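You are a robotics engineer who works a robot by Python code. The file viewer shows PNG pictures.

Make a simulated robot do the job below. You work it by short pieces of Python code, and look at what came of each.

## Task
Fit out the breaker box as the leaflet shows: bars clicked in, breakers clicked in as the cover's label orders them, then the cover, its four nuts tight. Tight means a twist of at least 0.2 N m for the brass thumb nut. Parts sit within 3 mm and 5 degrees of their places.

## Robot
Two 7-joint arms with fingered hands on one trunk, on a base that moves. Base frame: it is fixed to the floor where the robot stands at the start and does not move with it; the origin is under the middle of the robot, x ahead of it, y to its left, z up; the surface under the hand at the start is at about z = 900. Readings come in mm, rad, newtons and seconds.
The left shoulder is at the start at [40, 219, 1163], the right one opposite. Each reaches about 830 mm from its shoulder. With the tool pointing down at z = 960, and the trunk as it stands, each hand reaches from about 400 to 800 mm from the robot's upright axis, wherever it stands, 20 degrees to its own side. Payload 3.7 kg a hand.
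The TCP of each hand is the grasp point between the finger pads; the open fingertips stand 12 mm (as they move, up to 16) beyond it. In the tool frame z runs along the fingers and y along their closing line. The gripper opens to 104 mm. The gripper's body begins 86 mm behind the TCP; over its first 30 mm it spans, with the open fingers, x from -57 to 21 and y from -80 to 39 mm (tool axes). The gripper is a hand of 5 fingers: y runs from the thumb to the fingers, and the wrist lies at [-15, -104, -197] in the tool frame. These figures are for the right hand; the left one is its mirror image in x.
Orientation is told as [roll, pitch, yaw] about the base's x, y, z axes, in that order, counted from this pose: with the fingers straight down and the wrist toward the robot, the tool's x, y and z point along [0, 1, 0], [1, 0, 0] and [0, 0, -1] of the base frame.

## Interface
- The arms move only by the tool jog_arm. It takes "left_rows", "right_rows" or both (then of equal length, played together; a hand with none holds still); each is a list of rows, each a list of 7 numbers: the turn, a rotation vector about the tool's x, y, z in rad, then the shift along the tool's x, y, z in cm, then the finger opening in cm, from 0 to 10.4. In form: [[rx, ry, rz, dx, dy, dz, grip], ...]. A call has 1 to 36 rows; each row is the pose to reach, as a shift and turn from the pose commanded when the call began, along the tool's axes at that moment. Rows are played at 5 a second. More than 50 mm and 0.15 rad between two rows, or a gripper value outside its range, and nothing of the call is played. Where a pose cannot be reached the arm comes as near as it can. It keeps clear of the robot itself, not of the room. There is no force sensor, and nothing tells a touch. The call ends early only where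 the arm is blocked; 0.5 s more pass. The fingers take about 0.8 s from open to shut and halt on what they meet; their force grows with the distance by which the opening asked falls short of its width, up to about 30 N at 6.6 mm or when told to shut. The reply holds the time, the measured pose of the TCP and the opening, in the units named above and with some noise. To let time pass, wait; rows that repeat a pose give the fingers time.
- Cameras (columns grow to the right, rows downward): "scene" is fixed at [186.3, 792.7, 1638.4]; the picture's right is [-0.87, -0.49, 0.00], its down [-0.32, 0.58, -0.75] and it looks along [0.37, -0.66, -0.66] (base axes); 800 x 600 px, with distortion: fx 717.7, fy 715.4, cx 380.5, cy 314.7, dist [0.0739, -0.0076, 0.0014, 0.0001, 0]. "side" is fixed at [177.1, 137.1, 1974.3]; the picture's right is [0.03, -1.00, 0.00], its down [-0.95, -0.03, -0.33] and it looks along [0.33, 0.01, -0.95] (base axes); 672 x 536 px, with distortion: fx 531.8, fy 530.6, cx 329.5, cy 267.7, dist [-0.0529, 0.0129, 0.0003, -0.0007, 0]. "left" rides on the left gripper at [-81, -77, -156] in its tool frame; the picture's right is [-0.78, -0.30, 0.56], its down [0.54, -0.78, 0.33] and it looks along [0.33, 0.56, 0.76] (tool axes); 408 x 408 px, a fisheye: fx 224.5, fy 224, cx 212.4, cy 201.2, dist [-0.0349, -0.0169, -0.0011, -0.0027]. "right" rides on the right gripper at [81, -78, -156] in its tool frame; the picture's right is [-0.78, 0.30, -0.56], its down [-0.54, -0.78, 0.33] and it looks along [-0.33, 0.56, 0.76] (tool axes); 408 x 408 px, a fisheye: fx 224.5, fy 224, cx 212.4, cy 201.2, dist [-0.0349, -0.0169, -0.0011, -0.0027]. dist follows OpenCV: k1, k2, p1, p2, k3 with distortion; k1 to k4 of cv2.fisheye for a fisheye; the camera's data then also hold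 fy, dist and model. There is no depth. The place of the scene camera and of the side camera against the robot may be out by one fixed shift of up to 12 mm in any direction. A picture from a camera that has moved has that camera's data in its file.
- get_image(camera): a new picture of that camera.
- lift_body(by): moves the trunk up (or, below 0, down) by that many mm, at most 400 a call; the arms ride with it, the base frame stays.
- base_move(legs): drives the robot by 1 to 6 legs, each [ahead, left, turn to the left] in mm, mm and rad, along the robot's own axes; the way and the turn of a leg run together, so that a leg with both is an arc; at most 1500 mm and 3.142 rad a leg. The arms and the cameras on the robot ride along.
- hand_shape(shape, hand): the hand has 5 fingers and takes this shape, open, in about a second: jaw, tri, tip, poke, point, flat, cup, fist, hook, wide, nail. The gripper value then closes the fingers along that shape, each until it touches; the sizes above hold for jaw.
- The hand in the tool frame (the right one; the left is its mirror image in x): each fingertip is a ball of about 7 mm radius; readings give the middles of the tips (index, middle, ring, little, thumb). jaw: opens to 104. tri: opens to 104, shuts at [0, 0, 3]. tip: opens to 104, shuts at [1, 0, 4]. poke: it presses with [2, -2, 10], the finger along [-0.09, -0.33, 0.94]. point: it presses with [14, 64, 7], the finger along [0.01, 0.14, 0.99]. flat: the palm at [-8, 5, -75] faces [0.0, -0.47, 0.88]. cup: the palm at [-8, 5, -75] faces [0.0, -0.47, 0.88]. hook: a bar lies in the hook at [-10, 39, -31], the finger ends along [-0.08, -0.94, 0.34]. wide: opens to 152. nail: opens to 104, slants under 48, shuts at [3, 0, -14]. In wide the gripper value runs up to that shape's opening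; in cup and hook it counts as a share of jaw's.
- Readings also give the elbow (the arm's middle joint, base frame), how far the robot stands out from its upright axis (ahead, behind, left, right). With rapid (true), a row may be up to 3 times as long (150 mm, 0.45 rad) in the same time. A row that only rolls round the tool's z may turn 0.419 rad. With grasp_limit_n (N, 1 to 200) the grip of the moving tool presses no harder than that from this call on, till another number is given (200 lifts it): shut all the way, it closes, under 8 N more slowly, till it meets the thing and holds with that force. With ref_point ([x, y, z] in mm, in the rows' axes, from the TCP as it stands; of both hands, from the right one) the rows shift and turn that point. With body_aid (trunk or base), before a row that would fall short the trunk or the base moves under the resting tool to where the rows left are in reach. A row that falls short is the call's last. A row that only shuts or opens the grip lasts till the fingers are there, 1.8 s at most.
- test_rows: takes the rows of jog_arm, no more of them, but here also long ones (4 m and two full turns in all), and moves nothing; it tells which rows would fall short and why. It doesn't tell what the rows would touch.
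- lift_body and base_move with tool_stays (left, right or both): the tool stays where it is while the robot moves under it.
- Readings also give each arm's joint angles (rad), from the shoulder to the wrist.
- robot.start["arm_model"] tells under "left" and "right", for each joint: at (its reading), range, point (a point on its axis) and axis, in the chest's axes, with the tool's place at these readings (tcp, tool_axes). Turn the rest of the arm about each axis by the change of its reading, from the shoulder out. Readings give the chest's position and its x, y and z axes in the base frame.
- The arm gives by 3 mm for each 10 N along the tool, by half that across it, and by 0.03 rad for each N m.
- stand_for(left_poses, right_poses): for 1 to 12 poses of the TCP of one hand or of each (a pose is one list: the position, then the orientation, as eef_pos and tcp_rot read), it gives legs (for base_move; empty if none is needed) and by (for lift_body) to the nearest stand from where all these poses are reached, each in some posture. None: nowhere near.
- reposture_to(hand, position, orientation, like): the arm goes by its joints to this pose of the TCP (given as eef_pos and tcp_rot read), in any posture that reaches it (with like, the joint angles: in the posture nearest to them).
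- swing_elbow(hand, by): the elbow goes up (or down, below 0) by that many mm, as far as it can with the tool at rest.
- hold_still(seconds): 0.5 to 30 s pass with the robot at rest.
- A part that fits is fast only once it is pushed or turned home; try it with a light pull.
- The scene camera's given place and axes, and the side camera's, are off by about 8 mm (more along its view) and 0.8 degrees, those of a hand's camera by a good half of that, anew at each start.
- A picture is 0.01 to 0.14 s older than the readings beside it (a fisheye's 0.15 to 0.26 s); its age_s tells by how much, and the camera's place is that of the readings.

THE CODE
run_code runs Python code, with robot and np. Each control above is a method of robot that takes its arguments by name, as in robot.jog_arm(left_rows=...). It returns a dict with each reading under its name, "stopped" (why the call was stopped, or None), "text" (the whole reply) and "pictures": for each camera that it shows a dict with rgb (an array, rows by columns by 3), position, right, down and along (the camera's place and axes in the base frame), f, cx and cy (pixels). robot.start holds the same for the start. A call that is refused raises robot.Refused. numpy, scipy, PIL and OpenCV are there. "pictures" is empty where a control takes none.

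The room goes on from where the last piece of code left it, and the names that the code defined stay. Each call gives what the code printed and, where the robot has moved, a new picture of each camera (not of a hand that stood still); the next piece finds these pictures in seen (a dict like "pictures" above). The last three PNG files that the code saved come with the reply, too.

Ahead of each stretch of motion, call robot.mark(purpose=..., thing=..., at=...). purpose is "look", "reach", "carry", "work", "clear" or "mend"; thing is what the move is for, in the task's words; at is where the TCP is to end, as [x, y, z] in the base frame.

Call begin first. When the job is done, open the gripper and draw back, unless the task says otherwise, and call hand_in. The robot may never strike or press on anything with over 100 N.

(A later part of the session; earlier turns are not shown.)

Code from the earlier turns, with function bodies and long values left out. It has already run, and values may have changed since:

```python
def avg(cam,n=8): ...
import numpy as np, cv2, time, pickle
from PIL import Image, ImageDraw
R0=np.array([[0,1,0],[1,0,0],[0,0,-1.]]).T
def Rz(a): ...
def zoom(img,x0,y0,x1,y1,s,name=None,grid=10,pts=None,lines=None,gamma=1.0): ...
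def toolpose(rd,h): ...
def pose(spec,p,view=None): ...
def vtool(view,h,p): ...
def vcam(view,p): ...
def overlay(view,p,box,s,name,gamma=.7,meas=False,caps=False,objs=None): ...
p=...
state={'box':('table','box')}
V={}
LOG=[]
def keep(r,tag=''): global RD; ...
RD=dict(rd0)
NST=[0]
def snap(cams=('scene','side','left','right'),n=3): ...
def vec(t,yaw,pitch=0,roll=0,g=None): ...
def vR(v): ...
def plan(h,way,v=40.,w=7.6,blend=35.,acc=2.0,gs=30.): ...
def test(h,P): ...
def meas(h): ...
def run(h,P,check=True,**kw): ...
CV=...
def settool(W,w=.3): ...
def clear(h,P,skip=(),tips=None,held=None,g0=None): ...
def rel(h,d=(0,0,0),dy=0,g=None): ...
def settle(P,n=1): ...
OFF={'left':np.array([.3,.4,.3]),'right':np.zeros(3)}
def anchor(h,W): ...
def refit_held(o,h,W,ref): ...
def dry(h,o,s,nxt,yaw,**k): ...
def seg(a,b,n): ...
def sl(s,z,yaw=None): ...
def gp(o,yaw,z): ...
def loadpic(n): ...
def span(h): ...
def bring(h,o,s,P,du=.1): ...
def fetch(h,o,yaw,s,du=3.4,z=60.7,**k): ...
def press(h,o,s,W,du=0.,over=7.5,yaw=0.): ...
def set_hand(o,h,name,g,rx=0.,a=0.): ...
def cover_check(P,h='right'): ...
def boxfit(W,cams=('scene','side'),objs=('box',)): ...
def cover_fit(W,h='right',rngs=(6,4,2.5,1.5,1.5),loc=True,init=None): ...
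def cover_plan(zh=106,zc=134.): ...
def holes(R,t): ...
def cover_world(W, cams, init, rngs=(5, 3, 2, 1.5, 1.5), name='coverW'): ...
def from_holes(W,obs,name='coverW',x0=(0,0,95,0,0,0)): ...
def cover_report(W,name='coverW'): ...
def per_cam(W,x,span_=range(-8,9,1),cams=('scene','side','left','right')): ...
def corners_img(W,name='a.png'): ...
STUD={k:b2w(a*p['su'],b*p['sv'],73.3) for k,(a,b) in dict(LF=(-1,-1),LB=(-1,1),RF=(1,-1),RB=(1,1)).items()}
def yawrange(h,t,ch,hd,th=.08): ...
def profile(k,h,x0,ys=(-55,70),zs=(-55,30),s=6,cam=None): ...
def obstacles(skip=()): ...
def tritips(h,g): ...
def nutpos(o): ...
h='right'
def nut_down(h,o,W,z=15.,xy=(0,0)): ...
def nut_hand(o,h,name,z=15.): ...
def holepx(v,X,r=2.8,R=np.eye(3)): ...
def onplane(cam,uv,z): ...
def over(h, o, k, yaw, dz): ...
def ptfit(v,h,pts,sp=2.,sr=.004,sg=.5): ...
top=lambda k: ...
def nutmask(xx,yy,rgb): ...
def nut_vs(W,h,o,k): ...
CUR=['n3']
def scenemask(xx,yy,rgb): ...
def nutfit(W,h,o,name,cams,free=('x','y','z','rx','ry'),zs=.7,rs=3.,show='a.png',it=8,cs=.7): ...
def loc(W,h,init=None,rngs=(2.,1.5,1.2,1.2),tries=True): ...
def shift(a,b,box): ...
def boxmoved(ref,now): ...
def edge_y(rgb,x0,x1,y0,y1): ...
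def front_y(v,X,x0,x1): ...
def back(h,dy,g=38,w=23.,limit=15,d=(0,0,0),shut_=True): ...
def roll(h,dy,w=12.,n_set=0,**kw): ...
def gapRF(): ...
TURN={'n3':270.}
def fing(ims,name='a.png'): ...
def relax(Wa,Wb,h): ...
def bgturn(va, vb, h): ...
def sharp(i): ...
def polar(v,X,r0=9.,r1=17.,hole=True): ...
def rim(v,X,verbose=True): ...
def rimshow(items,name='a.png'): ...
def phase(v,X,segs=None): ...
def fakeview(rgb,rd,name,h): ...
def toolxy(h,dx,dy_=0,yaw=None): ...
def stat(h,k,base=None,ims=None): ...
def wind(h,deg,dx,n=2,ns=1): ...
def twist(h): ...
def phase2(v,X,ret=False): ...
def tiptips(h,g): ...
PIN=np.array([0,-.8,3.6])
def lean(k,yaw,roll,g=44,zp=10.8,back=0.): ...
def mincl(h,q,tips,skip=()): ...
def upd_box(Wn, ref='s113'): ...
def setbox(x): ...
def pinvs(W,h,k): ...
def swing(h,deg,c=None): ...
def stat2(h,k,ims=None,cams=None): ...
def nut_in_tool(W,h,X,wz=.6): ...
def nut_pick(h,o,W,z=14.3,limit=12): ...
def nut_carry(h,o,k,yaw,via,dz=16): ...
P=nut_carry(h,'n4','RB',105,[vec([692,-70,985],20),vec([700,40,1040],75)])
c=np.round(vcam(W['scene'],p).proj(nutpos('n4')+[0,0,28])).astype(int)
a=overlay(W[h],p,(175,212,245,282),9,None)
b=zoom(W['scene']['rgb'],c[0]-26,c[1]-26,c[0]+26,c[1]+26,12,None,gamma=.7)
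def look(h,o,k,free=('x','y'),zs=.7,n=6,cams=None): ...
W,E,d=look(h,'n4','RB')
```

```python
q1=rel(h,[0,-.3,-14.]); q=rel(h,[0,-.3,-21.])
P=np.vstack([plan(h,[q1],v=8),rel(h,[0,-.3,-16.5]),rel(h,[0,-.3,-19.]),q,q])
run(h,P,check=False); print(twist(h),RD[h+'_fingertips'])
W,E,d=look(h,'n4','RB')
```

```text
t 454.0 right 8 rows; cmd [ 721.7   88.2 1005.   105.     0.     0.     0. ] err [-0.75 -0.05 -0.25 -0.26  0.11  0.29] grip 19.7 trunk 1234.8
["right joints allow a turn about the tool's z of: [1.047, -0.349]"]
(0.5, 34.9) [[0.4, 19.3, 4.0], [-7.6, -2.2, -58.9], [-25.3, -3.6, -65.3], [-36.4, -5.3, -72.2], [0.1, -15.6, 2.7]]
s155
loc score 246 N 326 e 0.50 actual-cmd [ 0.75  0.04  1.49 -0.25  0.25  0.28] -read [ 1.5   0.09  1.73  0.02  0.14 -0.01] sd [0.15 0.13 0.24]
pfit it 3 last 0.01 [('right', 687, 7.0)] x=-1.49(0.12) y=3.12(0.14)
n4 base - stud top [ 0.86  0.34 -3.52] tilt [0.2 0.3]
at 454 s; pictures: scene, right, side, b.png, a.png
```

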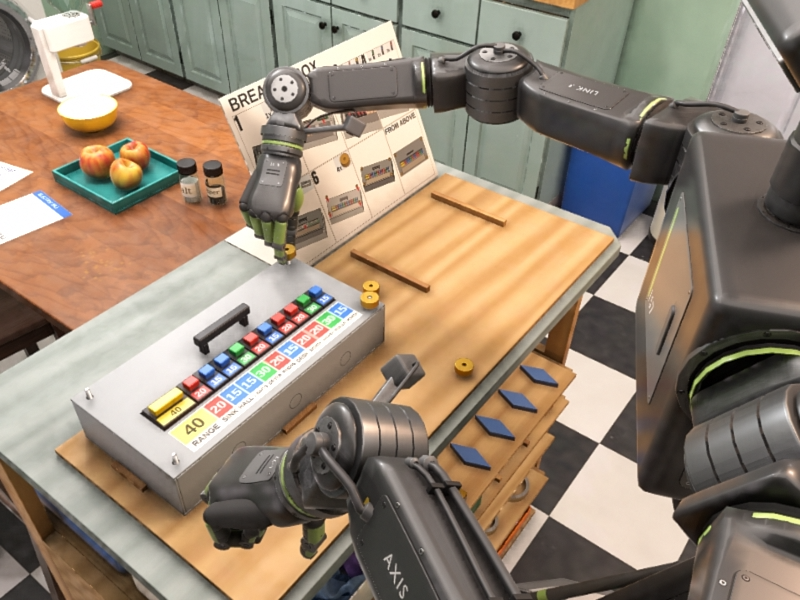

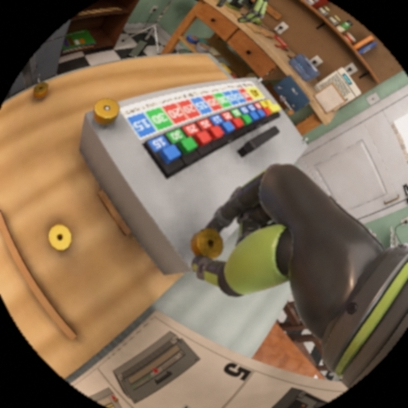

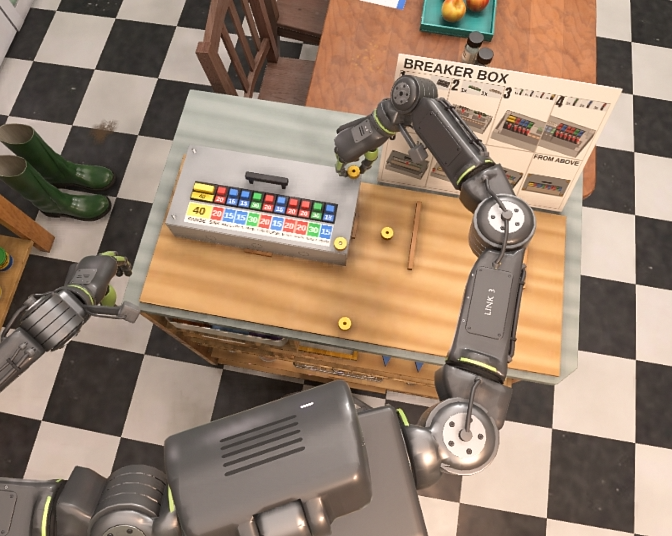

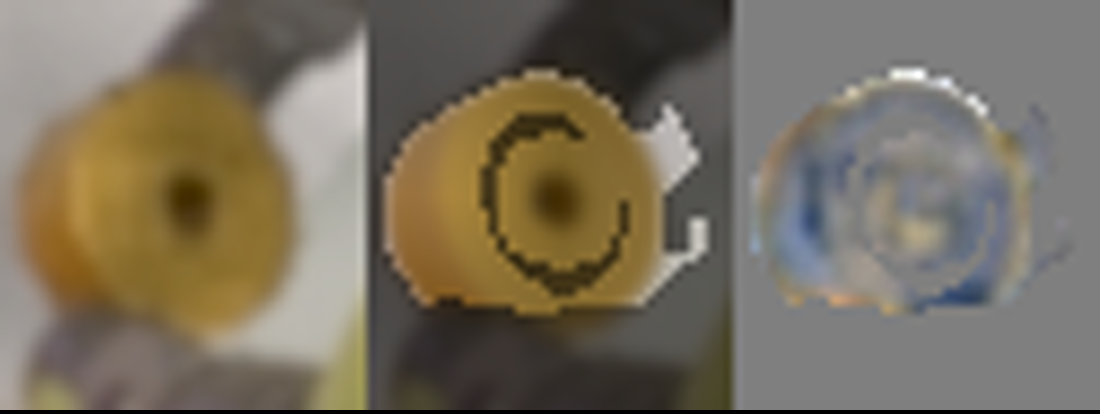

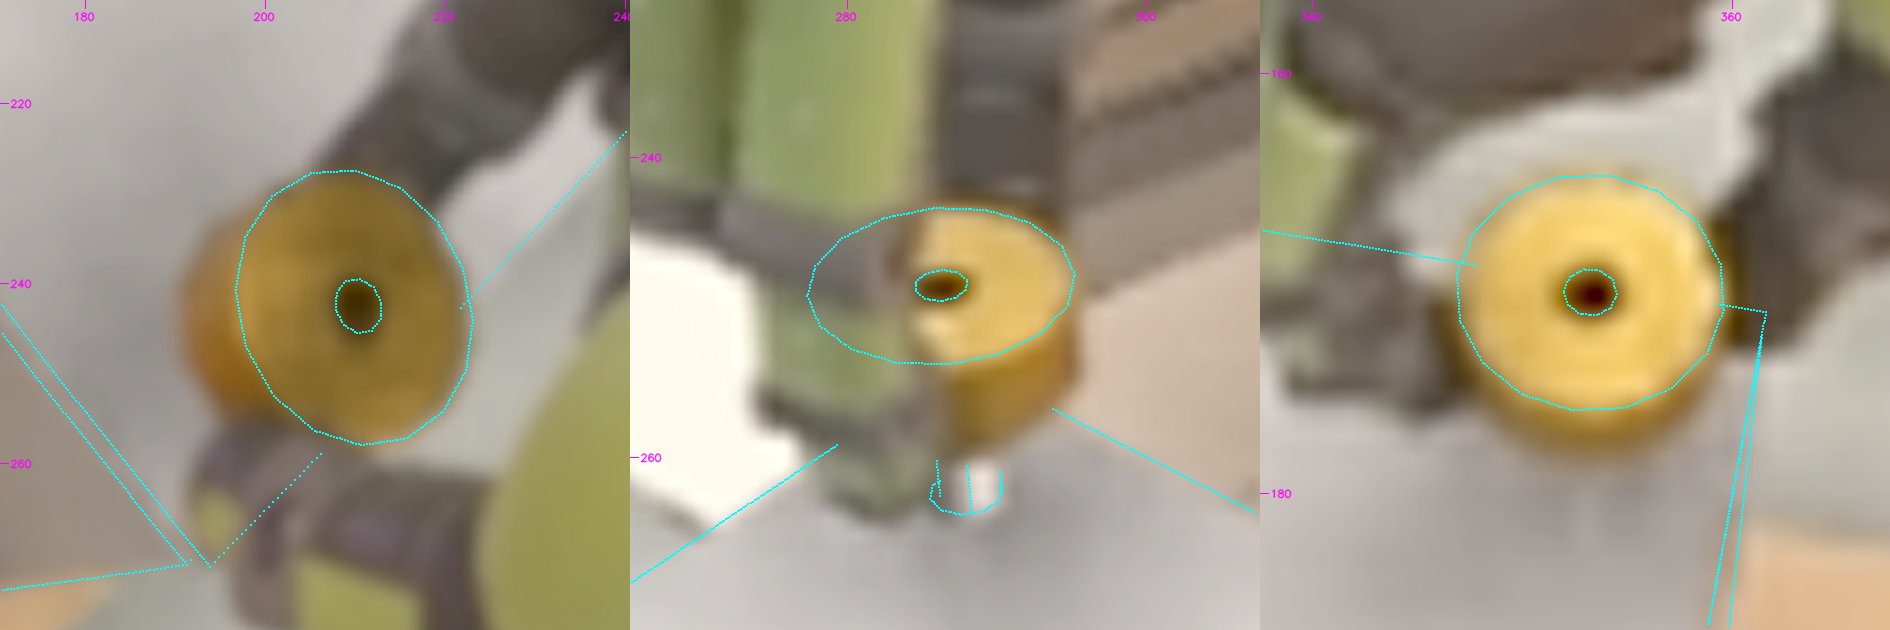

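```python
P=np.array([rel(h,[-.5,0,-z]) for z in(2.5,5,7,8.6,8.6,8.6)])
run(h,P,check=False); print(twist(h),RD[h+'_fingertips'])
W,E,d=look(h,'n4','RB')
def gap_scene(k,rgb=None,cam='scene'):
    v=V['s113'+cam]; c=vcam(v,p).proj(STUD[k]+[0,0,17]); x0=int(round(c[0]))-1; x1=x0+5
    f0=front_y(v,STUD[k]+[0,0,15.1],x0,x1); f1=front_y(v,STUD[k]+[0,0,16.1],x0,x1)
    im=avg(cam,8)['rgb'] if rgb is None else rgb; y=edge_y(im,x0,x1,int(f0)-6,int(f0)+4); return round((y-f0)/(f1-f0),2)
def gap_hole(k,v):
    cam=vcam(v,p); X=STUD[k]+[0,0,17.]; c=holepx(v,X); a=cam.proj(STUD[k]+[0,0,15.1]); e=cam.proj(STUD[k]+[0,0,16.1])-a; n=np.array([-e[1],e[0]])/np.linalg.norm(e)
    return round(float((c-a)@e/(e@e)),2),round(float((c-a)@n),2)
print(gap_scene('RB'),gap_hole('RB',W['scene']),gap_hole('RB',W['side']),gap_hole('RB',W[h]))
```

```text
t 455.2 right 6 rows; cmd [721.2  88.2 996.4 105.    0.    0.    0. ] err [-0.55  0.55  0.05 -0.26  0.    0.06] grip 20.5 trunk 1234.9
["right joints allow a turn about the tool's z of: [1.047, -0.349]"]
(-0.5, 33.8) [[0.1, 17.6, 3.3], [-7.6, -2.2, -58.9], [-25.3, -3.6, -65.3], [-36.4, -5.3, -72.2], [0.4, -16.2, 3.1]]
s156
loc score 243 N 327 e 0.51 actual-cmd [ 1.    0.3   2.63 -0.21  0.11  0.2 ] -read [ 1.54 -0.25  2.57  0.05  0.11  0.14] sd [0.14 0.13 0.23]
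pfit it 7 last 0.11 [('right', 694, 8.8)] x=-1.38(0.21) y=3.23(0.23)
n4 base - stud top [  0.7    0.77 -10.97] tilt [0.2 0.2]
4.01 (15.58, 6.1) (3.96, -0.13) (6.29, 0.05)
at 455 s; pictures: scene, right, side, b.png, a.png
```

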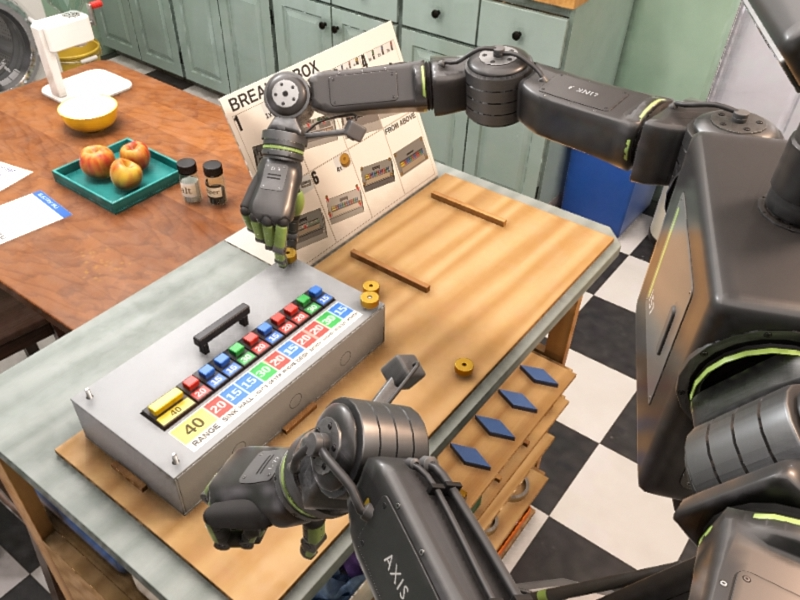

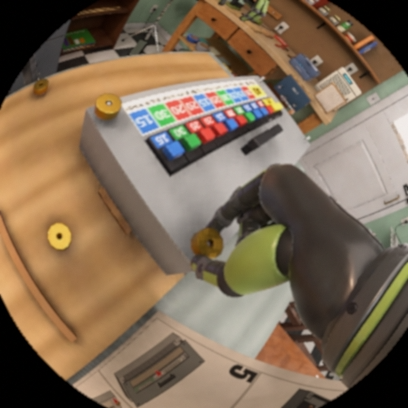

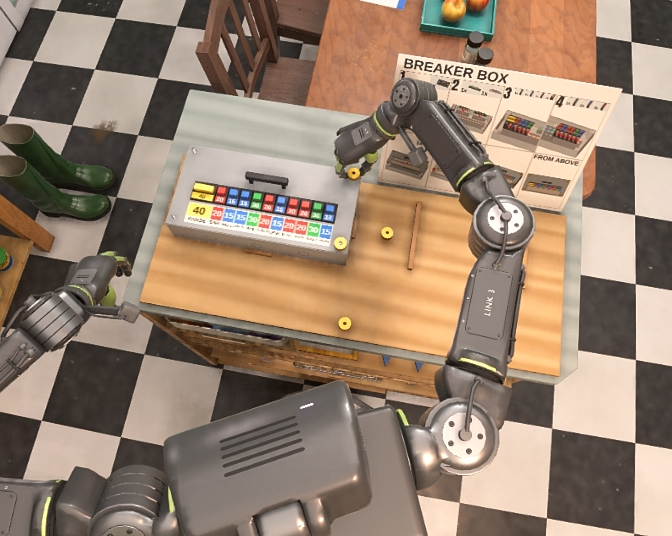

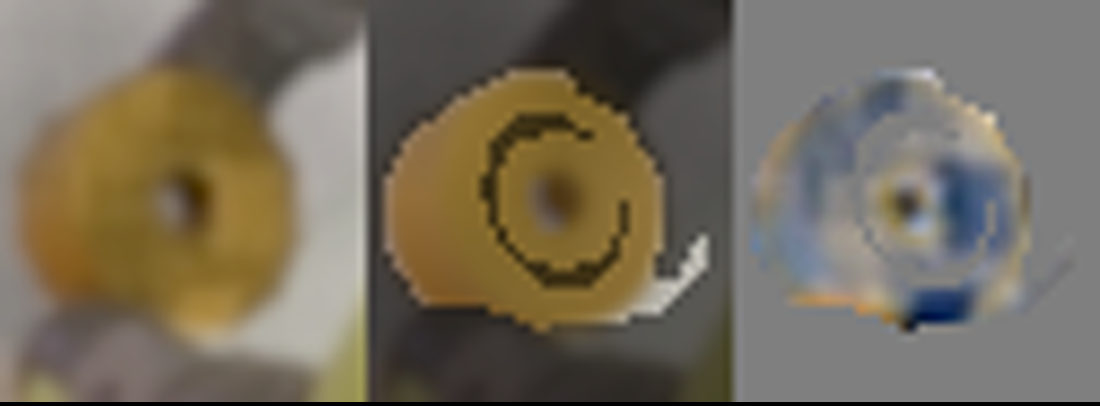

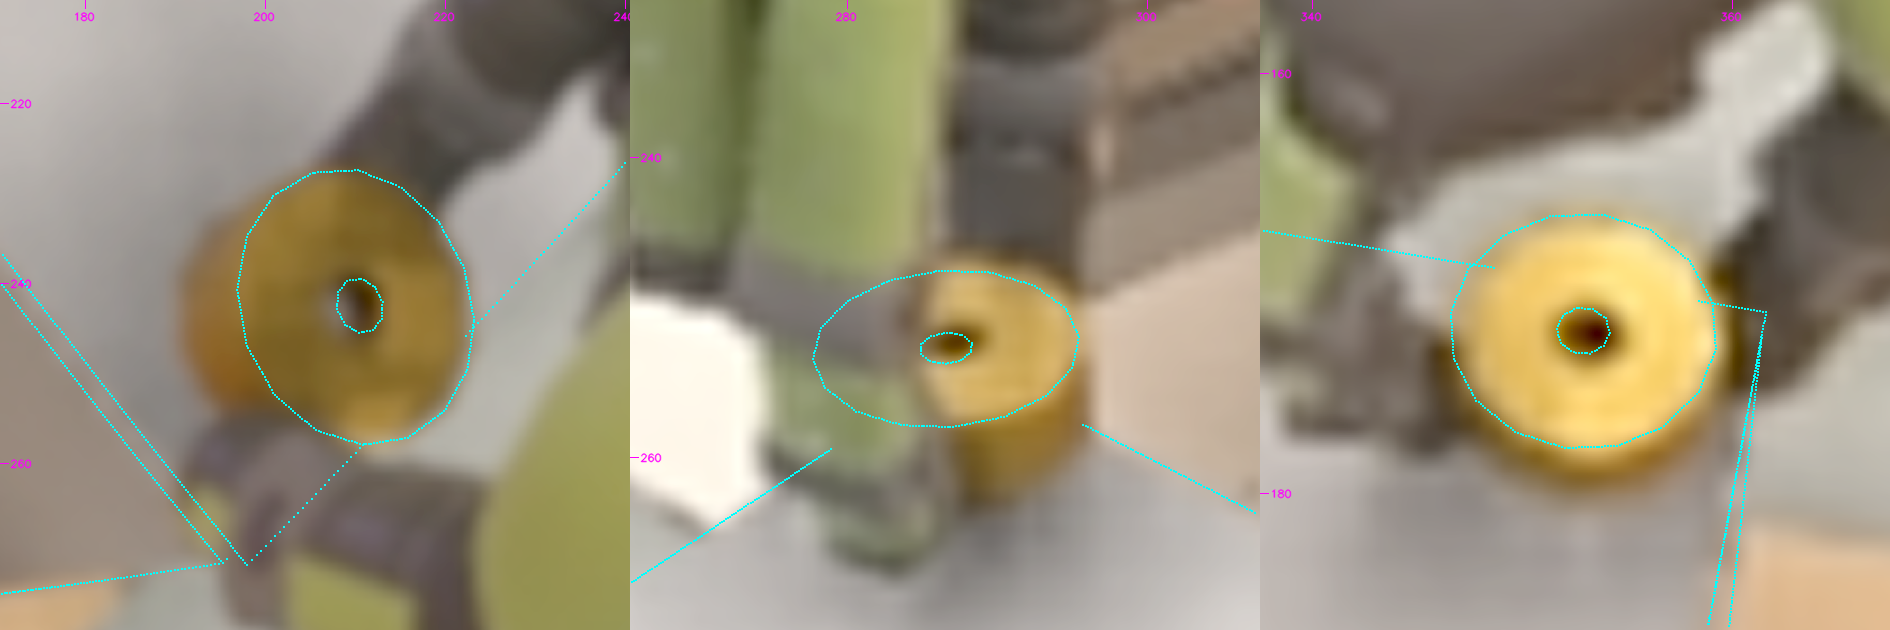

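```python
def rollp(h,dy,ref,w=20.,**kw):
    c=CV[h].copy(); P=plan(h,[rel(h,dy=dy)],w=w,acc=1.6); ref=np.array([ref[0],ref[1],0.]); X=c[:3]+vR(c)@ref
    for q in P: q[:3]=X-vR(q)@ref
    t=test(h,P); assert 'every row' in t,t
    rows=[[0.,0.,round(float(np.radians(c[3]-q[3])),5),0.,0.,0.,0.] for q in P]
    r=keep(robot.jog_arm(**{h+'_rows':rows},ref_point=[float(x) for x in ref],**kw),'jog'); CV[h]=P[-1].copy(); LOG[-1][1]['cmd']={k:v.copy() for k,v in CV.items()}
    print('t',r['t'],'cmd',CV[h].round(1),'err',(meas(h)-CV[h])[:6].round(2),twist(h),[RD[h+'_fingertips'][i] for i in(0,4)])
def back(h,yaw,xyz=None,g=40,w=23.,limit=9):
    c=CV[h].copy(); o=rel(h,g=g); o2=o.copy()
    if xyz is not None: o2[:3]=xyz
    CV[h]=o2.copy(); q=o2.copy(); q[3]=yaw; P=plan(h,[q],w=w,acc=1.4); CV[h]=c
    s_=P[-1].copy(); s_[6]=0
    run(h,np.vstack([o]+([o2] if xyz is not None else [])+[P,P[-1],s_]),grasp_limit_n=limit); print('  tips',[RD[h+'_fingertips'][i] for i in(0,4)],twist(h))
robot.mark(purpose='work',thing='brass thumb nut',at=[float(x) for x in (STUD['RB']+[0,0,15]).round()])
try:
    rollp(h,-200,(1.1,2.2),w=18.); TURN['n4']=200.
except robot.Refused as e: print('refused',e)
```

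```text
t 458.3 cmd [718.7  92.3 996.4 -95.    0.    0.    0. ] err [ 0.09 -0.88  0.85  0.06 -0.23  0.4 ] (2.7, 34.3) [[1.1, 19.0, 4.1], [-0.5, -15.3, 3.0]]
at 458 s; pictures: scene, right, side
```

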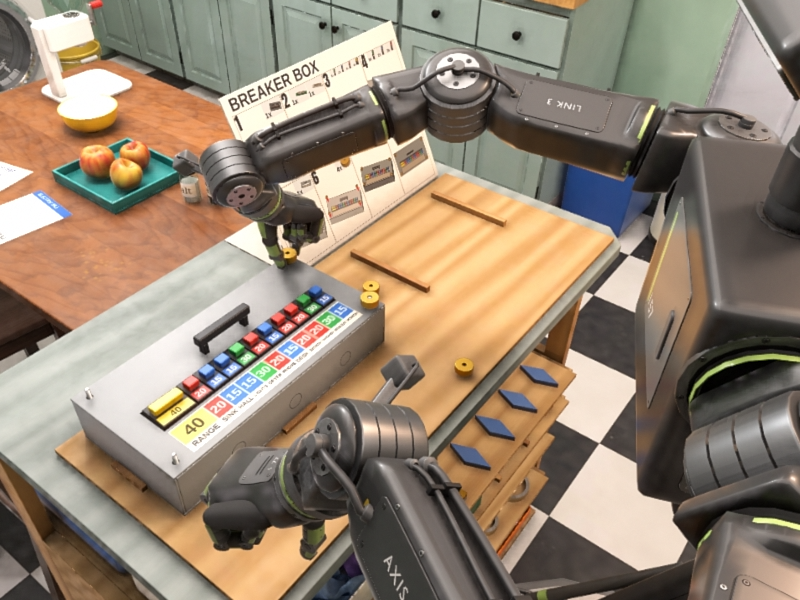

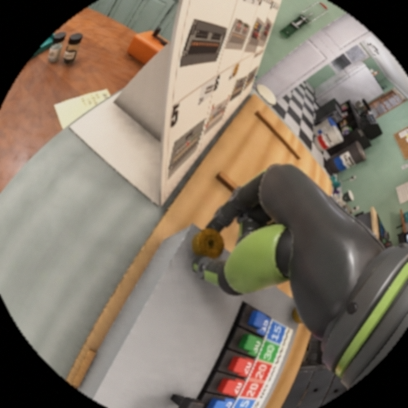

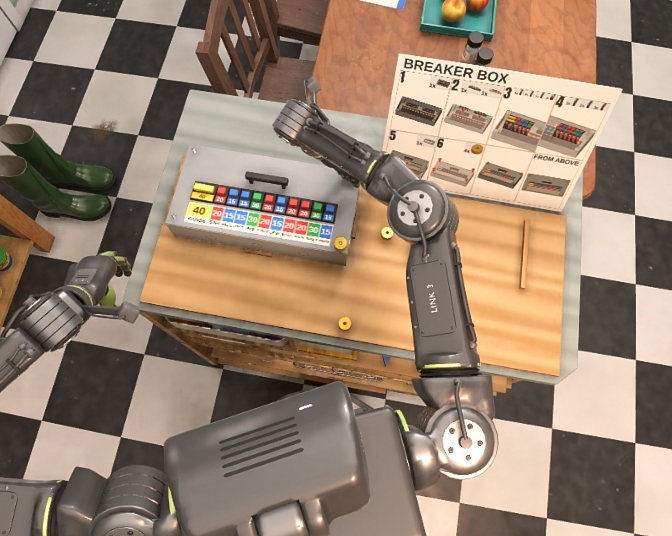

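```python
def strokes(h,o,k,n,hi,lo,xy,z0,stop=.9,gapf=None):
    for i in range(n):
        z=z0-.22*TURN[o]/360
        back(h,hi,xyz=np.r_[xy,z] if np.linalg.norm(CV[h][:3]-np.r_[xy,z])>.35 else None); g=gapf(); print('  == turned',TURN[o],'gap',g)
        if g[0]<stop: return
        rollp(h,lo-hi,(0,0),w=21.); TURN[o]+=hi-lo
        if abs(twist(h)[0])>8 or twist(h)[1]<29: print('twist!'); return
def gRB():
    v=dict(V['s156side']); v['img']=avg('side',6)['rgb'].astype(np.float32); return gap_scene('RB'),gap_hole('RB',v)
strokes(h,'n4','RB',5,110,-100,np.array([719.6,90.6]),996.9,gapf=gRB)
```

```text
t 463.9 right 15 rows; cmd [719.6  90.6 996.8 110.    0.    0.    0. ] err [ 0.2   0.6  -1.58  0.12  0.    0.06] grip 21.8 trunk 1231.9
["right joints allow a turn about the tool's z of: [3.84, -0.349]"]
  tips [[0.0, 16.7, 4.1], [0.0, -19.7, 3.8]] (0.0, 36.4)
  == turned 200.0 gap (np.float64(3.75), (3.45, -0.11))
t 466.8 cmd [ 719.6   90.6  996.8 -100.     0.     0.     0. ] err [-0.3   0.2  -1.98 -0.04 -0.23  0.23] (2.3, 34.2) [[0.0, 16.7, 4.1], [-1.4, -17.5, 2.5]]
t 472.6 right 14 rows; cmd [719.6  90.6 996.8 110.    0.    0.    0. ] err [ 0.3   0.7  -1.58 -0.05 -0.29  0.  ] grip 22.5 trunk 1230.4
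["right joints allow a turn about the tool's z of: [3.84, -0.175]"]
  tips [[1.1, 17.2, 4.0], [-0.1, -19.7, 2.5]] (1.9, 36.9)
  == turned 410.0 gap (np.float64(-2.56), (3.84, -0.05))
at 473 s; pictures: scene, right, side
```

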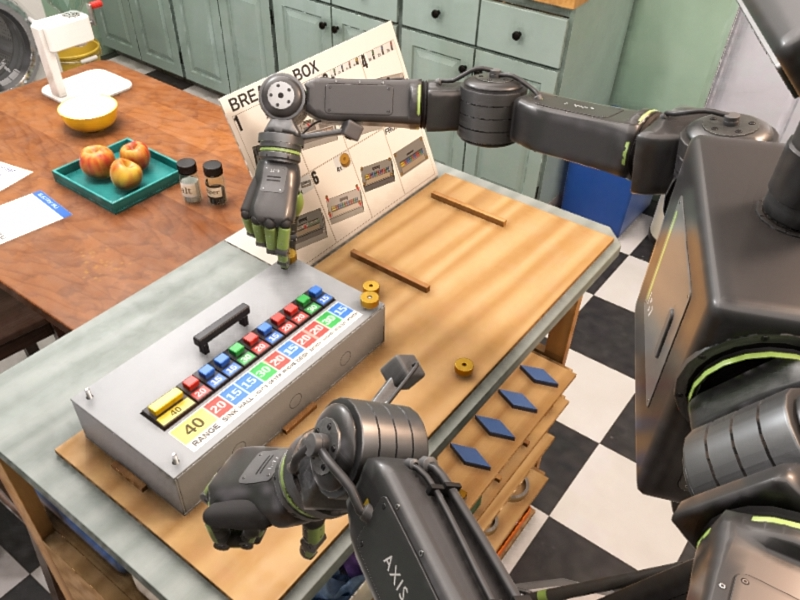

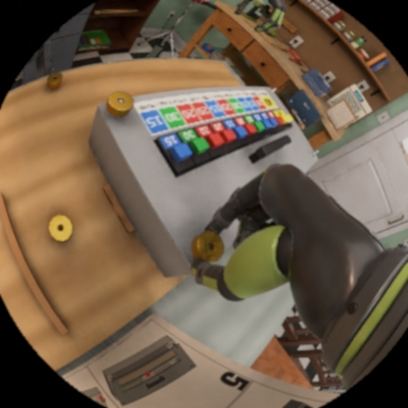

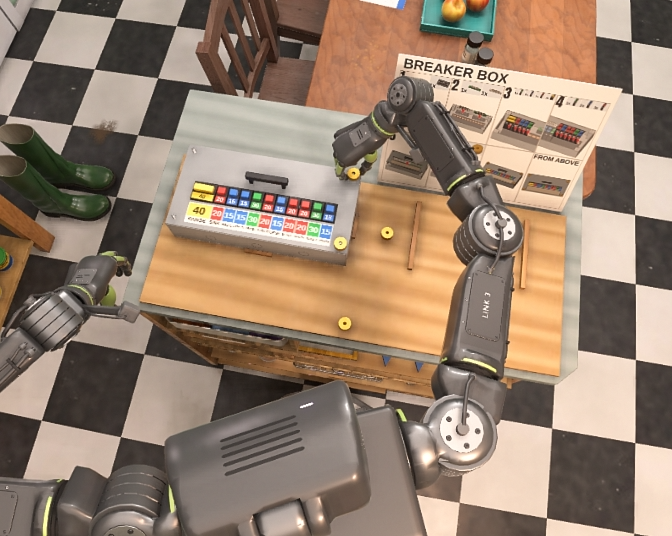

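```python
Wn=snap(('scene','side',h),n=8)
Image.fromarray(np.vstack([np.hstack([zoom(V[k+'scene']['rgb'],272,240,304,272,16,None,gamma=.8) for k in('s156','s%d'%NST[0])]),np.hstack([zoom(V[k+'side']['rgb'],342,162,364,184,23,None,gamma=.9) for k in('s156','s%d'%NST[0])]).take(np.arange(1024)%1012,1)])).save('a.png')
def gap_scene(k,rgb=None,cam='scene',dx=(2,6)):
    v=V['s113'+cam]; c=vcam(v,p).proj(STUD[k]+[0,0,17]); im=avg(cam,8)['rgb'] if rgb is None else rgb; out=[]
    for x0 in range(int(round(c[0]))+dx[0],int(round(c[0]))+dx[1]):
        f0=front_y(v,STUD[k]+[0,0,15.1],x0,x0+1); f1=front_y(v,STUD[k]+[0,0,16.1],x0,x0+1)
        y=edge_y(im,x0,x0+1,int(f0)-5,int(f0)+4); out.append((y-f0)/(f1-f0))
    return round(float(np.median(out)),2),np.round(out,1).tolist()
print(gap_scene('RB',V['s156scene']['rgb']),gap_scene('RB',Wn['scene']['rgb']),RD[h+'_elbow'])
```

```text
s157
(3.69, [3.7, 3.7, 3.8, 3.5]) (2.76, [3.5, 3.0, 2.6, 2.6]) [495.8, -117.5, 1195.7]
at 473 s; pictures: a.png
```

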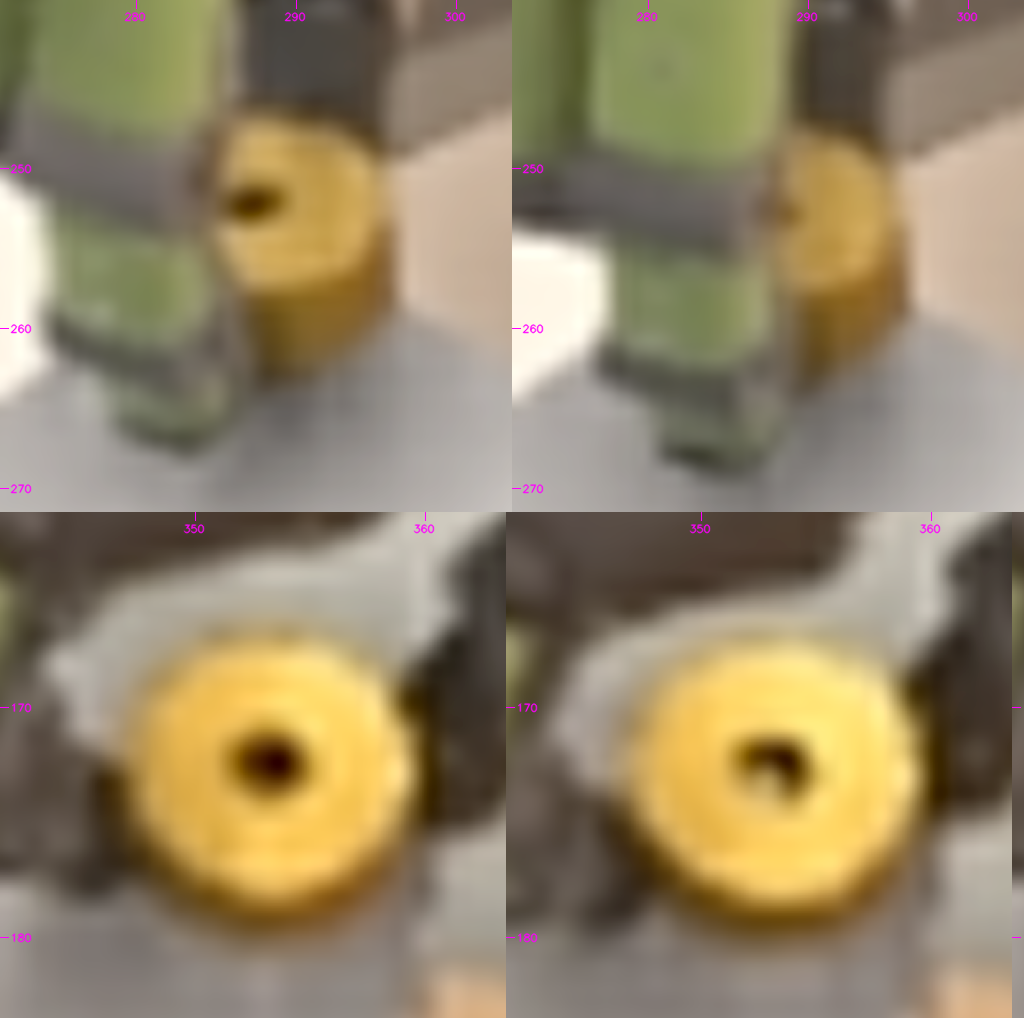

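```python
def gRB(): return gap_scene('RB',dx=(3,7))
rollp(h,-210,(0,0),w=21.); TURN['n4']+=210
strokes(h,'n4','RB',3,110,-100,np.array([719.6,90.6]),997.2,stop=.3,gapf=gRB)
print(TURN,gRB())
```

```text
t 475.6 cmd [ 719.6   90.6  996.8 -100.     0.     0.     0. ] err [-1.1  -1.2  -1.68  0.02 -0.4   0.23] (-1.3, 35.8) [[-0.5, 16.8, 3.6], [0.3, -19.0, 1.0]]
t 481.1 right 14 rows; cmd [719.6  90.6 996.8 110.    0.    0.    0. ] err [ 0.1  -1.1  -0.78  0.07 -0.06  0.11] grip 23.3 trunk 1232.2
["right joints allow a turn about the tool's z of: [3.84, -0.175]"]
  tips [[0.4, 18.1, 3.8], [0.0, -18.9, 2.2]] (0.6, 37.0)
  == turned 620.0 gap (2.06, [1.7, 2.1, 2.0, 2.2])
t 484.0 cmd [ 719.6   90.6  996.8 -100.     0.     0.     0. ] err [ 0.1  -1.5  -0.28  0.25 -0.23  0.34] (1.3, 35.9) [[0.2, 17.6, 4.8], [-0.6, -18.3, 3.0]]
t 489.6 right 14 rows; cmd [719.6  90.6 996.8 110.    0.    0.    0. ] err [-1.1  -0.3  -0.88 -0.05 -0.06 -0.06] grip 20.3 trunk 1232.9
["right joints allow a turn about the tool's z of: [3.84, -0.349]"]
  tips [[0.1, 14.5, 4.4], [0.0, -19.7, 2.6]] (0.2, 34.2)
  == turned 830.0 gap (1.56, [1.5, 1.4, 1.7, 1.6])
t 492.6 cmd [ 719.6   90.6  996.8 -100.     0.     0.     0. ] err [-0.4  -1.3  -0.58  0.02 -0.52  0.  ] (2.5, 36.4) [[0.3, 16.4, 3.7], [-1.3, -20.0, 4.1]]
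t 497.7 right 14 rows; cmd [719.6  90.6 996.8 110.    0.    0.    0. ] err [ 0.1   0.4   0.02 -0.05  0.    0.06] grip 21.6 trunk 1231.5
["right joints allow a turn about the tool's z of: [3.84, -0.175]"]
  tips [[1.2, 16.2, 3.7], [-0.1, -20.0, 3.2]] (2.1, 36.2)
  == turned 1040.0 gap (0.96, [1.3, 0.9, 0.5, 1.0])
t 500.6 cmd [ 719.6   90.6  996.8 -100.     0.     0.     0. ] err [-1.   -1.9  -0.78  0.13 -0.46 -0.17] (-0.2, 35.1) [[0.4, 16.0, 3.8], [0.5, -19.1, 2.6]]
{'n3': np.float64(1580.0), 'n4': 1250.0} (0.76, [0.7, 0.8, 0.8, 0.9])
at 501 s; pictures: scene, right, side
```

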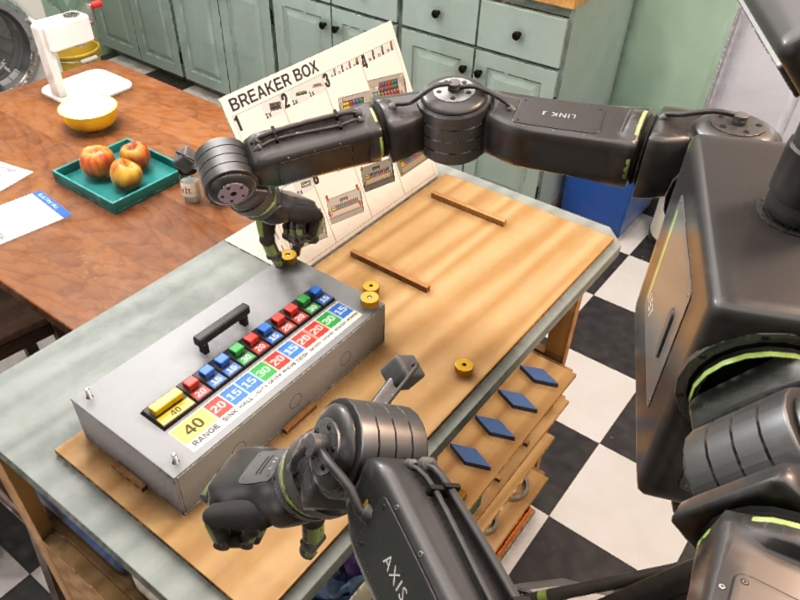

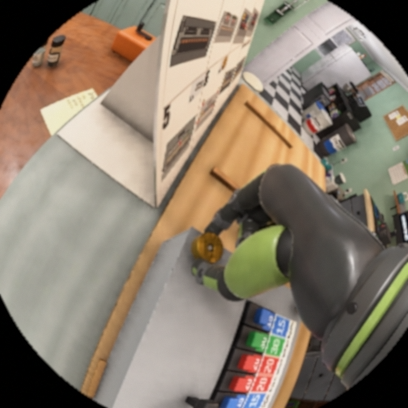

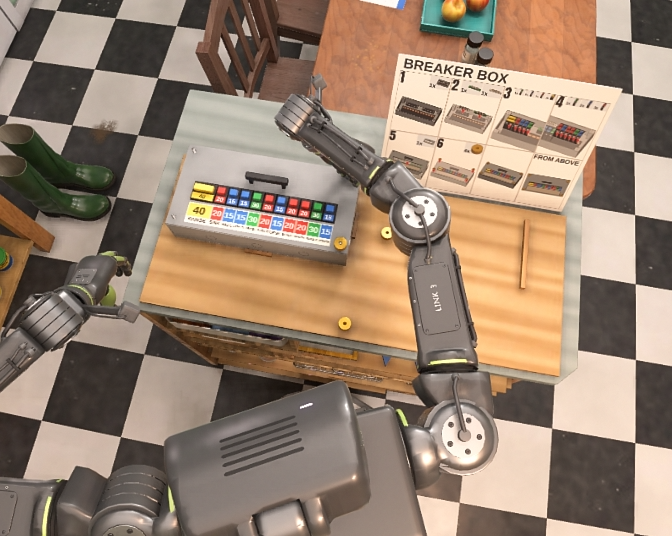

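```python
back(h,110,xyz=np.array([719.9,91.,996.3])); print(gRB())
for dy in(-130,-45,-35):
    rollp(h,dy,(0,0),w=19.); TURN['n4']-=dy
    if abs(twist(h)[0])>5 or twist(h)[1]<30: print('twist'); break
print(TURN,gRB())
```

```text
t 506.3 right 15 rows; cmd [719.9  91.  996.3 110.    0.    0.    0. ] err [-0.2   0.3  -0.3   0.01  0.06 -0.  ] grip 24.1 trunk 1228.8
["right joints allow a turn about the tool's z of: [3.84, -0.349]"]
  tips [[0.4, 16.3, 3.3], [0.3, -19.2, 1.6]] (0.2, 35.5)
(0.5, [-0.3, 0.5, 0.5, 0.6])
t 508.5 cmd [719.9  91.  996.3 -20.    0.    0.    0. ] err [-0.4  -1.8   0.2   0.18 -0.29  0.  ] (3.5, 34.8) [[0.5, 15.9, 4.6], [-1.6, -18.8, 3.6]]
t 509.8 cmd [719.9  91.  996.3 -65.    0.    0.    0. ] err [-1.1  -1.8  -0.2  -0.09 -0.23  0.06] (0.6, 35.8) [[0.3, 17.0, 4.2], [-0.1, -18.8, 3.4]]
t 511.2 cmd [ 719.9   91.   996.3 -100.     0.     0.     0. ] err [-1.1  -1.3   0.   -0.04 -0.4   0.23] (1.3, 35.3) [[0.4, 17.5, 3.7], [-0.4, -17.8, 2.1]]
{'n3': np.float64(1580.0), 'n4': 1460.0} (-0.01, [-0.3, -0.1, 0.2, 0.1])
at 511 s; pictures: scene, side
```

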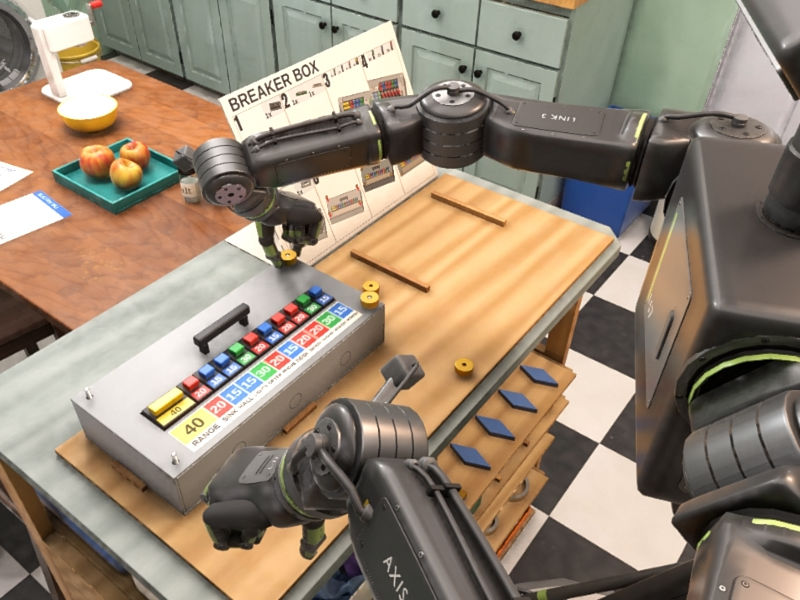

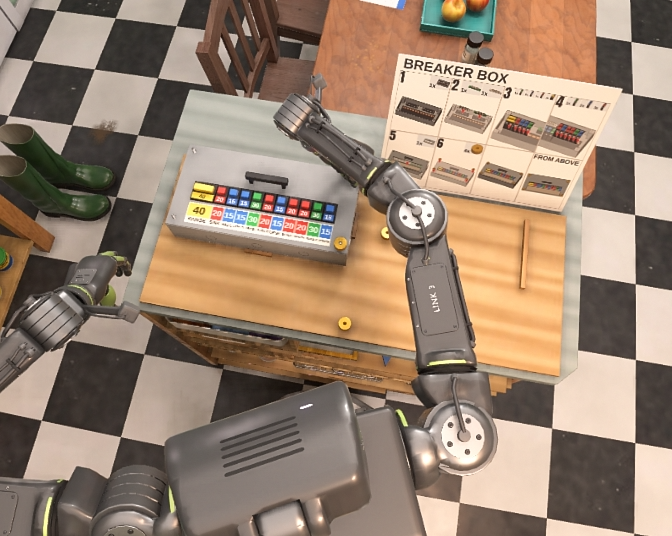

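```python
def seat(h,o,steps,thr=5.5):
    t0=twist(h)[0]
    for dy in steps:
        rollp(h,-dy,(0,0),w=15.); TURN[o]+=dy
        if twist(h)[0]-min(max(t0,-1),1)>thr or twist(h)[1]<30: print('seated at',TURN[o]); return True
    return False
back(h,60); seat(h,'n4',[40,25,25,25,25])
```

```text
t 516.7 right 12 rows; cmd [719.9  91.  996.3  60.    0.    0.    0. ] err [-0.7  -1.7   0.2  -0.18  0.06 -0.11] grip 22.1 trunk 1229.4
["right joints allow a turn about the tool's z of: [2.967, -1.222]"]
  tips [[0.4, 17.5, 3.7], [0.8, -19.1, 2.9]] (-0.6, 36.6)
t 518.1 cmd [719.9  91.  996.3  20.    0.    0.    0. ] err [-2.1   0.3  -0.7   0.11  0.17 -0.06] (2.8, 34.9) [[1.3, 16.0, 3.6], [-0.4, -18.9, 3.3]]
t 519.2 cmd [719.9  91.  996.3  -5.    0.    0.    0. ] err [-2.4   0.5  -0.4   0.36  0.17  0.17] (-1.5, 34.3) [[-0.6, 16.3, 4.4], [0.3, -18.0, 2.4]]
t 520.2 cmd [719.9  91.  996.3 -30.    0.    0.    0. ] err [-0.9   0.6  -0.6   0.21 -0.23  0.17] (-1.5, 34.3) [[-0.6, 16.3, 4.4], [0.3, -18.0, 2.4]]
t 521.3 cmd [719.9  91.  996.3 -55.    0.    0.    0. ] err [-0.6   1.   -0.7   0.28 -0.11 -0.  ] (2.8, 34.9) [[2.1, 17.8, 3.1], [0.4, -17.1, 3.6]]
t 522.5 cmd [719.9  91.  996.3 -80.    0.    0.    0. ] err [ 2.3   1.2  -1.    0.3  -0.17  0.23] (-5.6, 32.9) [[2.1, 17.8, 3.1], [5.3, -14.9, 3.0]]
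at 522 s; pictures: scene, right, side
```

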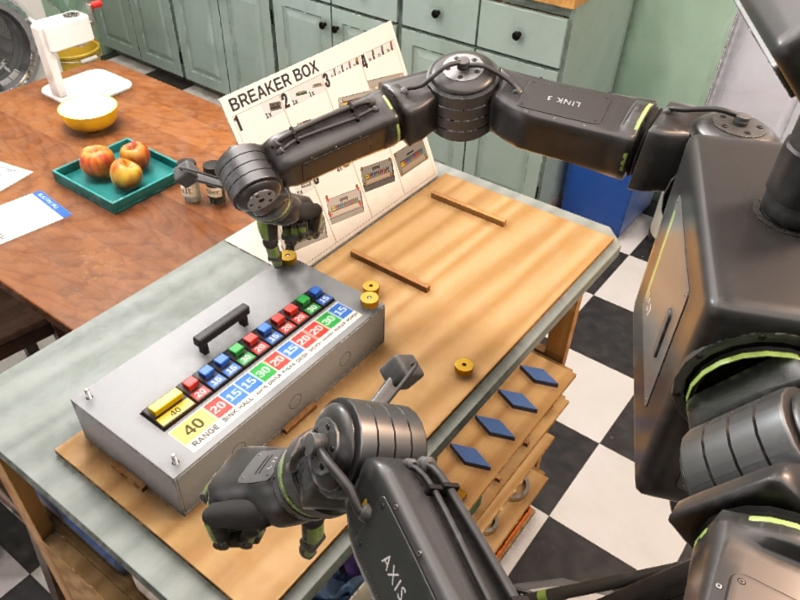

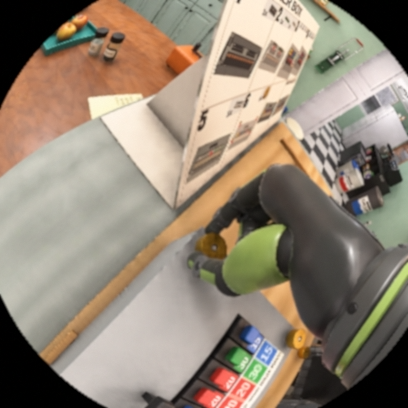

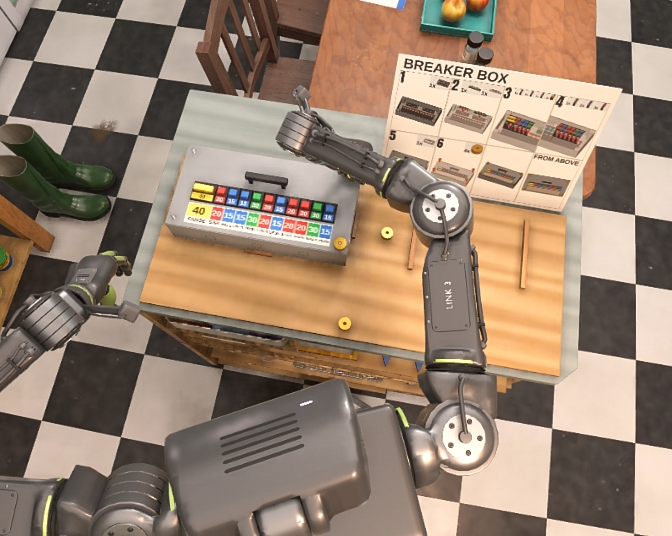

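```python
o=rel(h,g=42); run(h,[o],check=False); print(RD[h+'_fingertips'])
state['n4']=('table','n4S'); p.update({'n4S.x':STUD['RB'][0],'n4S.y':STUD['RB'][1],'n4S.z':STUD['RB'][2]-p['z0'],'n4S.a':0.}); CUR[0]=''
W=snap(('scene',h),n=10); settool(W); loc(W,h); ph=phase2(W[h],STUD['RB']+[0,0,15.2]); print(ph,phase2(W['scene'],STUD['RB']+[0,0,15.2]))
def to_lean(h,k,yaw,roll_,hov=17):
    c=CV[h].copy(); q=lean(k,yaw,roll_,g=42,zp=10.3); q[:3]-=OFF[h]; qh=q.copy(); qh[2]+=hov; e=np.clip(yaw-c[3],-6,6)
    P=settle(plan(h,[vec(c[:3]+[0,0,18],c[3]+e,0,roll_*.05),vec(qh[:3]+[0,0,5],(c[3]+yaw)/2,0,roll_/2),qh],w=8.3,blend=[6,5]),2)
    clear(h,np.vstack([P,q]),tips=tiptips(h,42),g0=42); print(len(P),test(h,np.vstack([P,q,swing(h,12,q),swing(h,25,q)]))); return P,q
OFF[h]=np.array([-.8,-.3,-1.])
Y=(ph[0]+15+25)%30-25; print(Y); P,q=to_lean(h,'RB',Y,55)
```

```text
t 524.5 right 1 rows; cmd [719.9  91.  996.3 -80.    0.    0.   42. ] err [-1.   -0.9  -0.7   0.19 -0.29  0.06] grip 43.3 trunk 1230.6
["right joints allow a turn about the tool's z of: [0.524, -3.665]"]
[[0.1, 28.6, 3.7], [-8.1, -3.0, -47.9], [-25.4, -7.3, -56.0], [-36.6, -7.2, -62.7], [0.3, -28.5, 2.5]]
s158
loc score 120 N 165 e 0.54 actual-cmd [-0.21  0.91  0.3   0.48 -0.39  0.43] -read [ 0.79  1.81  1.    0.3  -0.1   0.37] sd [0.21 0.2  0.24]
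(9.3, 0.1, 1.0) (16.3, 0.03, 10.4)
-5.700000000000003
clear(17 rows): thumb3-cover 3.4@16, idx3-n4 7.9@0, thumb3-n4 9.7@0, idx3-cover 9.8@16
16 every row is in reach
at 525 s; pictures: scene, right, side
```

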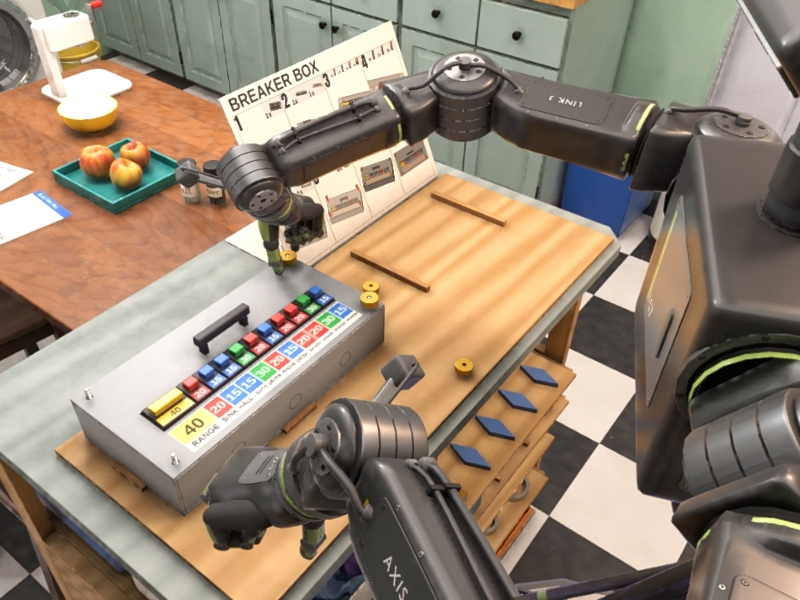

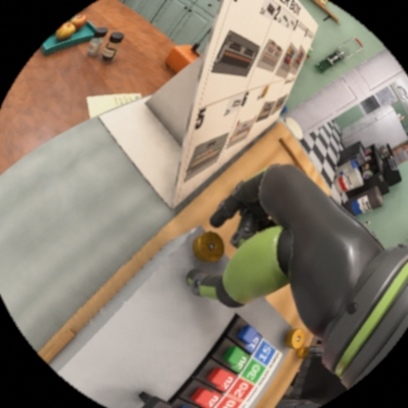

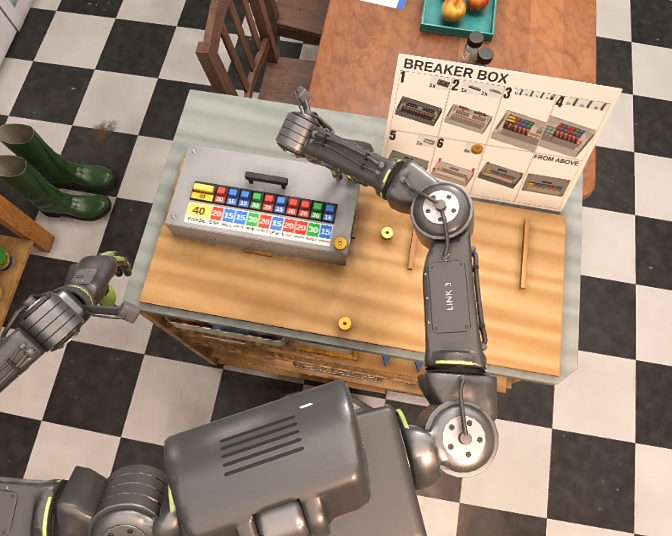

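```python
P,q=to_lean(h,'RB',-35.7,55)
robot.mark(purpose='reach',thing='brass thumb nut',at=[float(x) for x in q[:3].round()])
run(h,P); print(RD[h+'_fingertips'],RD[h+'_joint angles'],RD[h+'_elbow'])
def lean_look(h,k):
    W=snap(('scene','side',h),n=6); settool(W); E=loc(W,h); d=pinvs(W,h,k); Rr,tr=toolpose(RD,h); dr=tr+Rr@PIN-STUD[k]; print('by reading',dr.round(2),'phase',phase2(W[h],STUD[k]+[0,0,15.2]))
    tp=np.array(RD[h+'_fingertips'])[[0,4]]; ims=[]
    for c,s_ in(('scene',10),('side',15)):
        cam=vcam(W[c],p); Rt,tt=vtool(W[h],h,p); A=cam.proj(tt+tp@Rt.T); B=cam.proj(tr+tp@Rr.T)
        m=A.mean(0); w=330//s_; ring=lambda c_,r:c_+r*np.stack([np.cos(np.linspace(0,6.283,25)),np.sin(np.linspace(0,6.283,25))],1); rp=7/np.linalg.norm(tt-cam.pos)*cam.fx
        ims.append(zoom(W[c]['rgb'],int(m[0])-w,int(m[1])-w,int(m[0])+w,int(m[1])+w,s_,None,gamma=.7,lines=[(ring(a,rp),(0,255,255)) for a in A]+[(ring(b,rp),(255,0,0)) for b in B])[:660])
    ims.append(overlay(W[h],p,(155,195,265,305),6,None)); Image.fromarray(np.hstack(ims)).save('a.png'); return W,d,dr
W,d,dr=lean_look(h,'RB')
```

```text
clear(14 rows): thumb3-cover 3.4@13, idx3-cover 7.9@13, idx3-n4 7.9@0, thumb3-n4 9.7@0
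13 every row is in reach
t 527.8 right 13 rows; cmd [ 719.1   87.9 1011.3  -35.7    0.    55.    42. ] err [-0.68 -0.26 -0.11 -0.05  0.06 -0.17] grip 43.3 trunk 1230.0
["right joints allow a turn about the tool's z of: [1.92, -1.047]"]
[[0.1, 28.6, 3.7], [-8.1, -3.0, -47.9], [-25.4, -7.3, -56.0], [-36.6, -7.2, -62.7], [0.3, -28.5, 2.5]] [1.436, 1.016, -1.806, 1.988, 0.173, -0.988, 2.784] [426.5, -249.2, 1199.2]
s159
loc score 186 N 255 e 0.52 actual-cmd [-1.91 -2.21 -0.79 -0.11  0.25 -0.64] -read [-1.23 -1.96 -0.68 -0.06  0.19 -0.47] sd [0.14 0.12 0.22]
pinch point - stud foot [-1.12 -1.93 27.48]
by reading [ 0.12  0.04 28.18] phase (9.4, 0.12, 0.4)
at 528 s; pictures: scene, right, side, a.png
```

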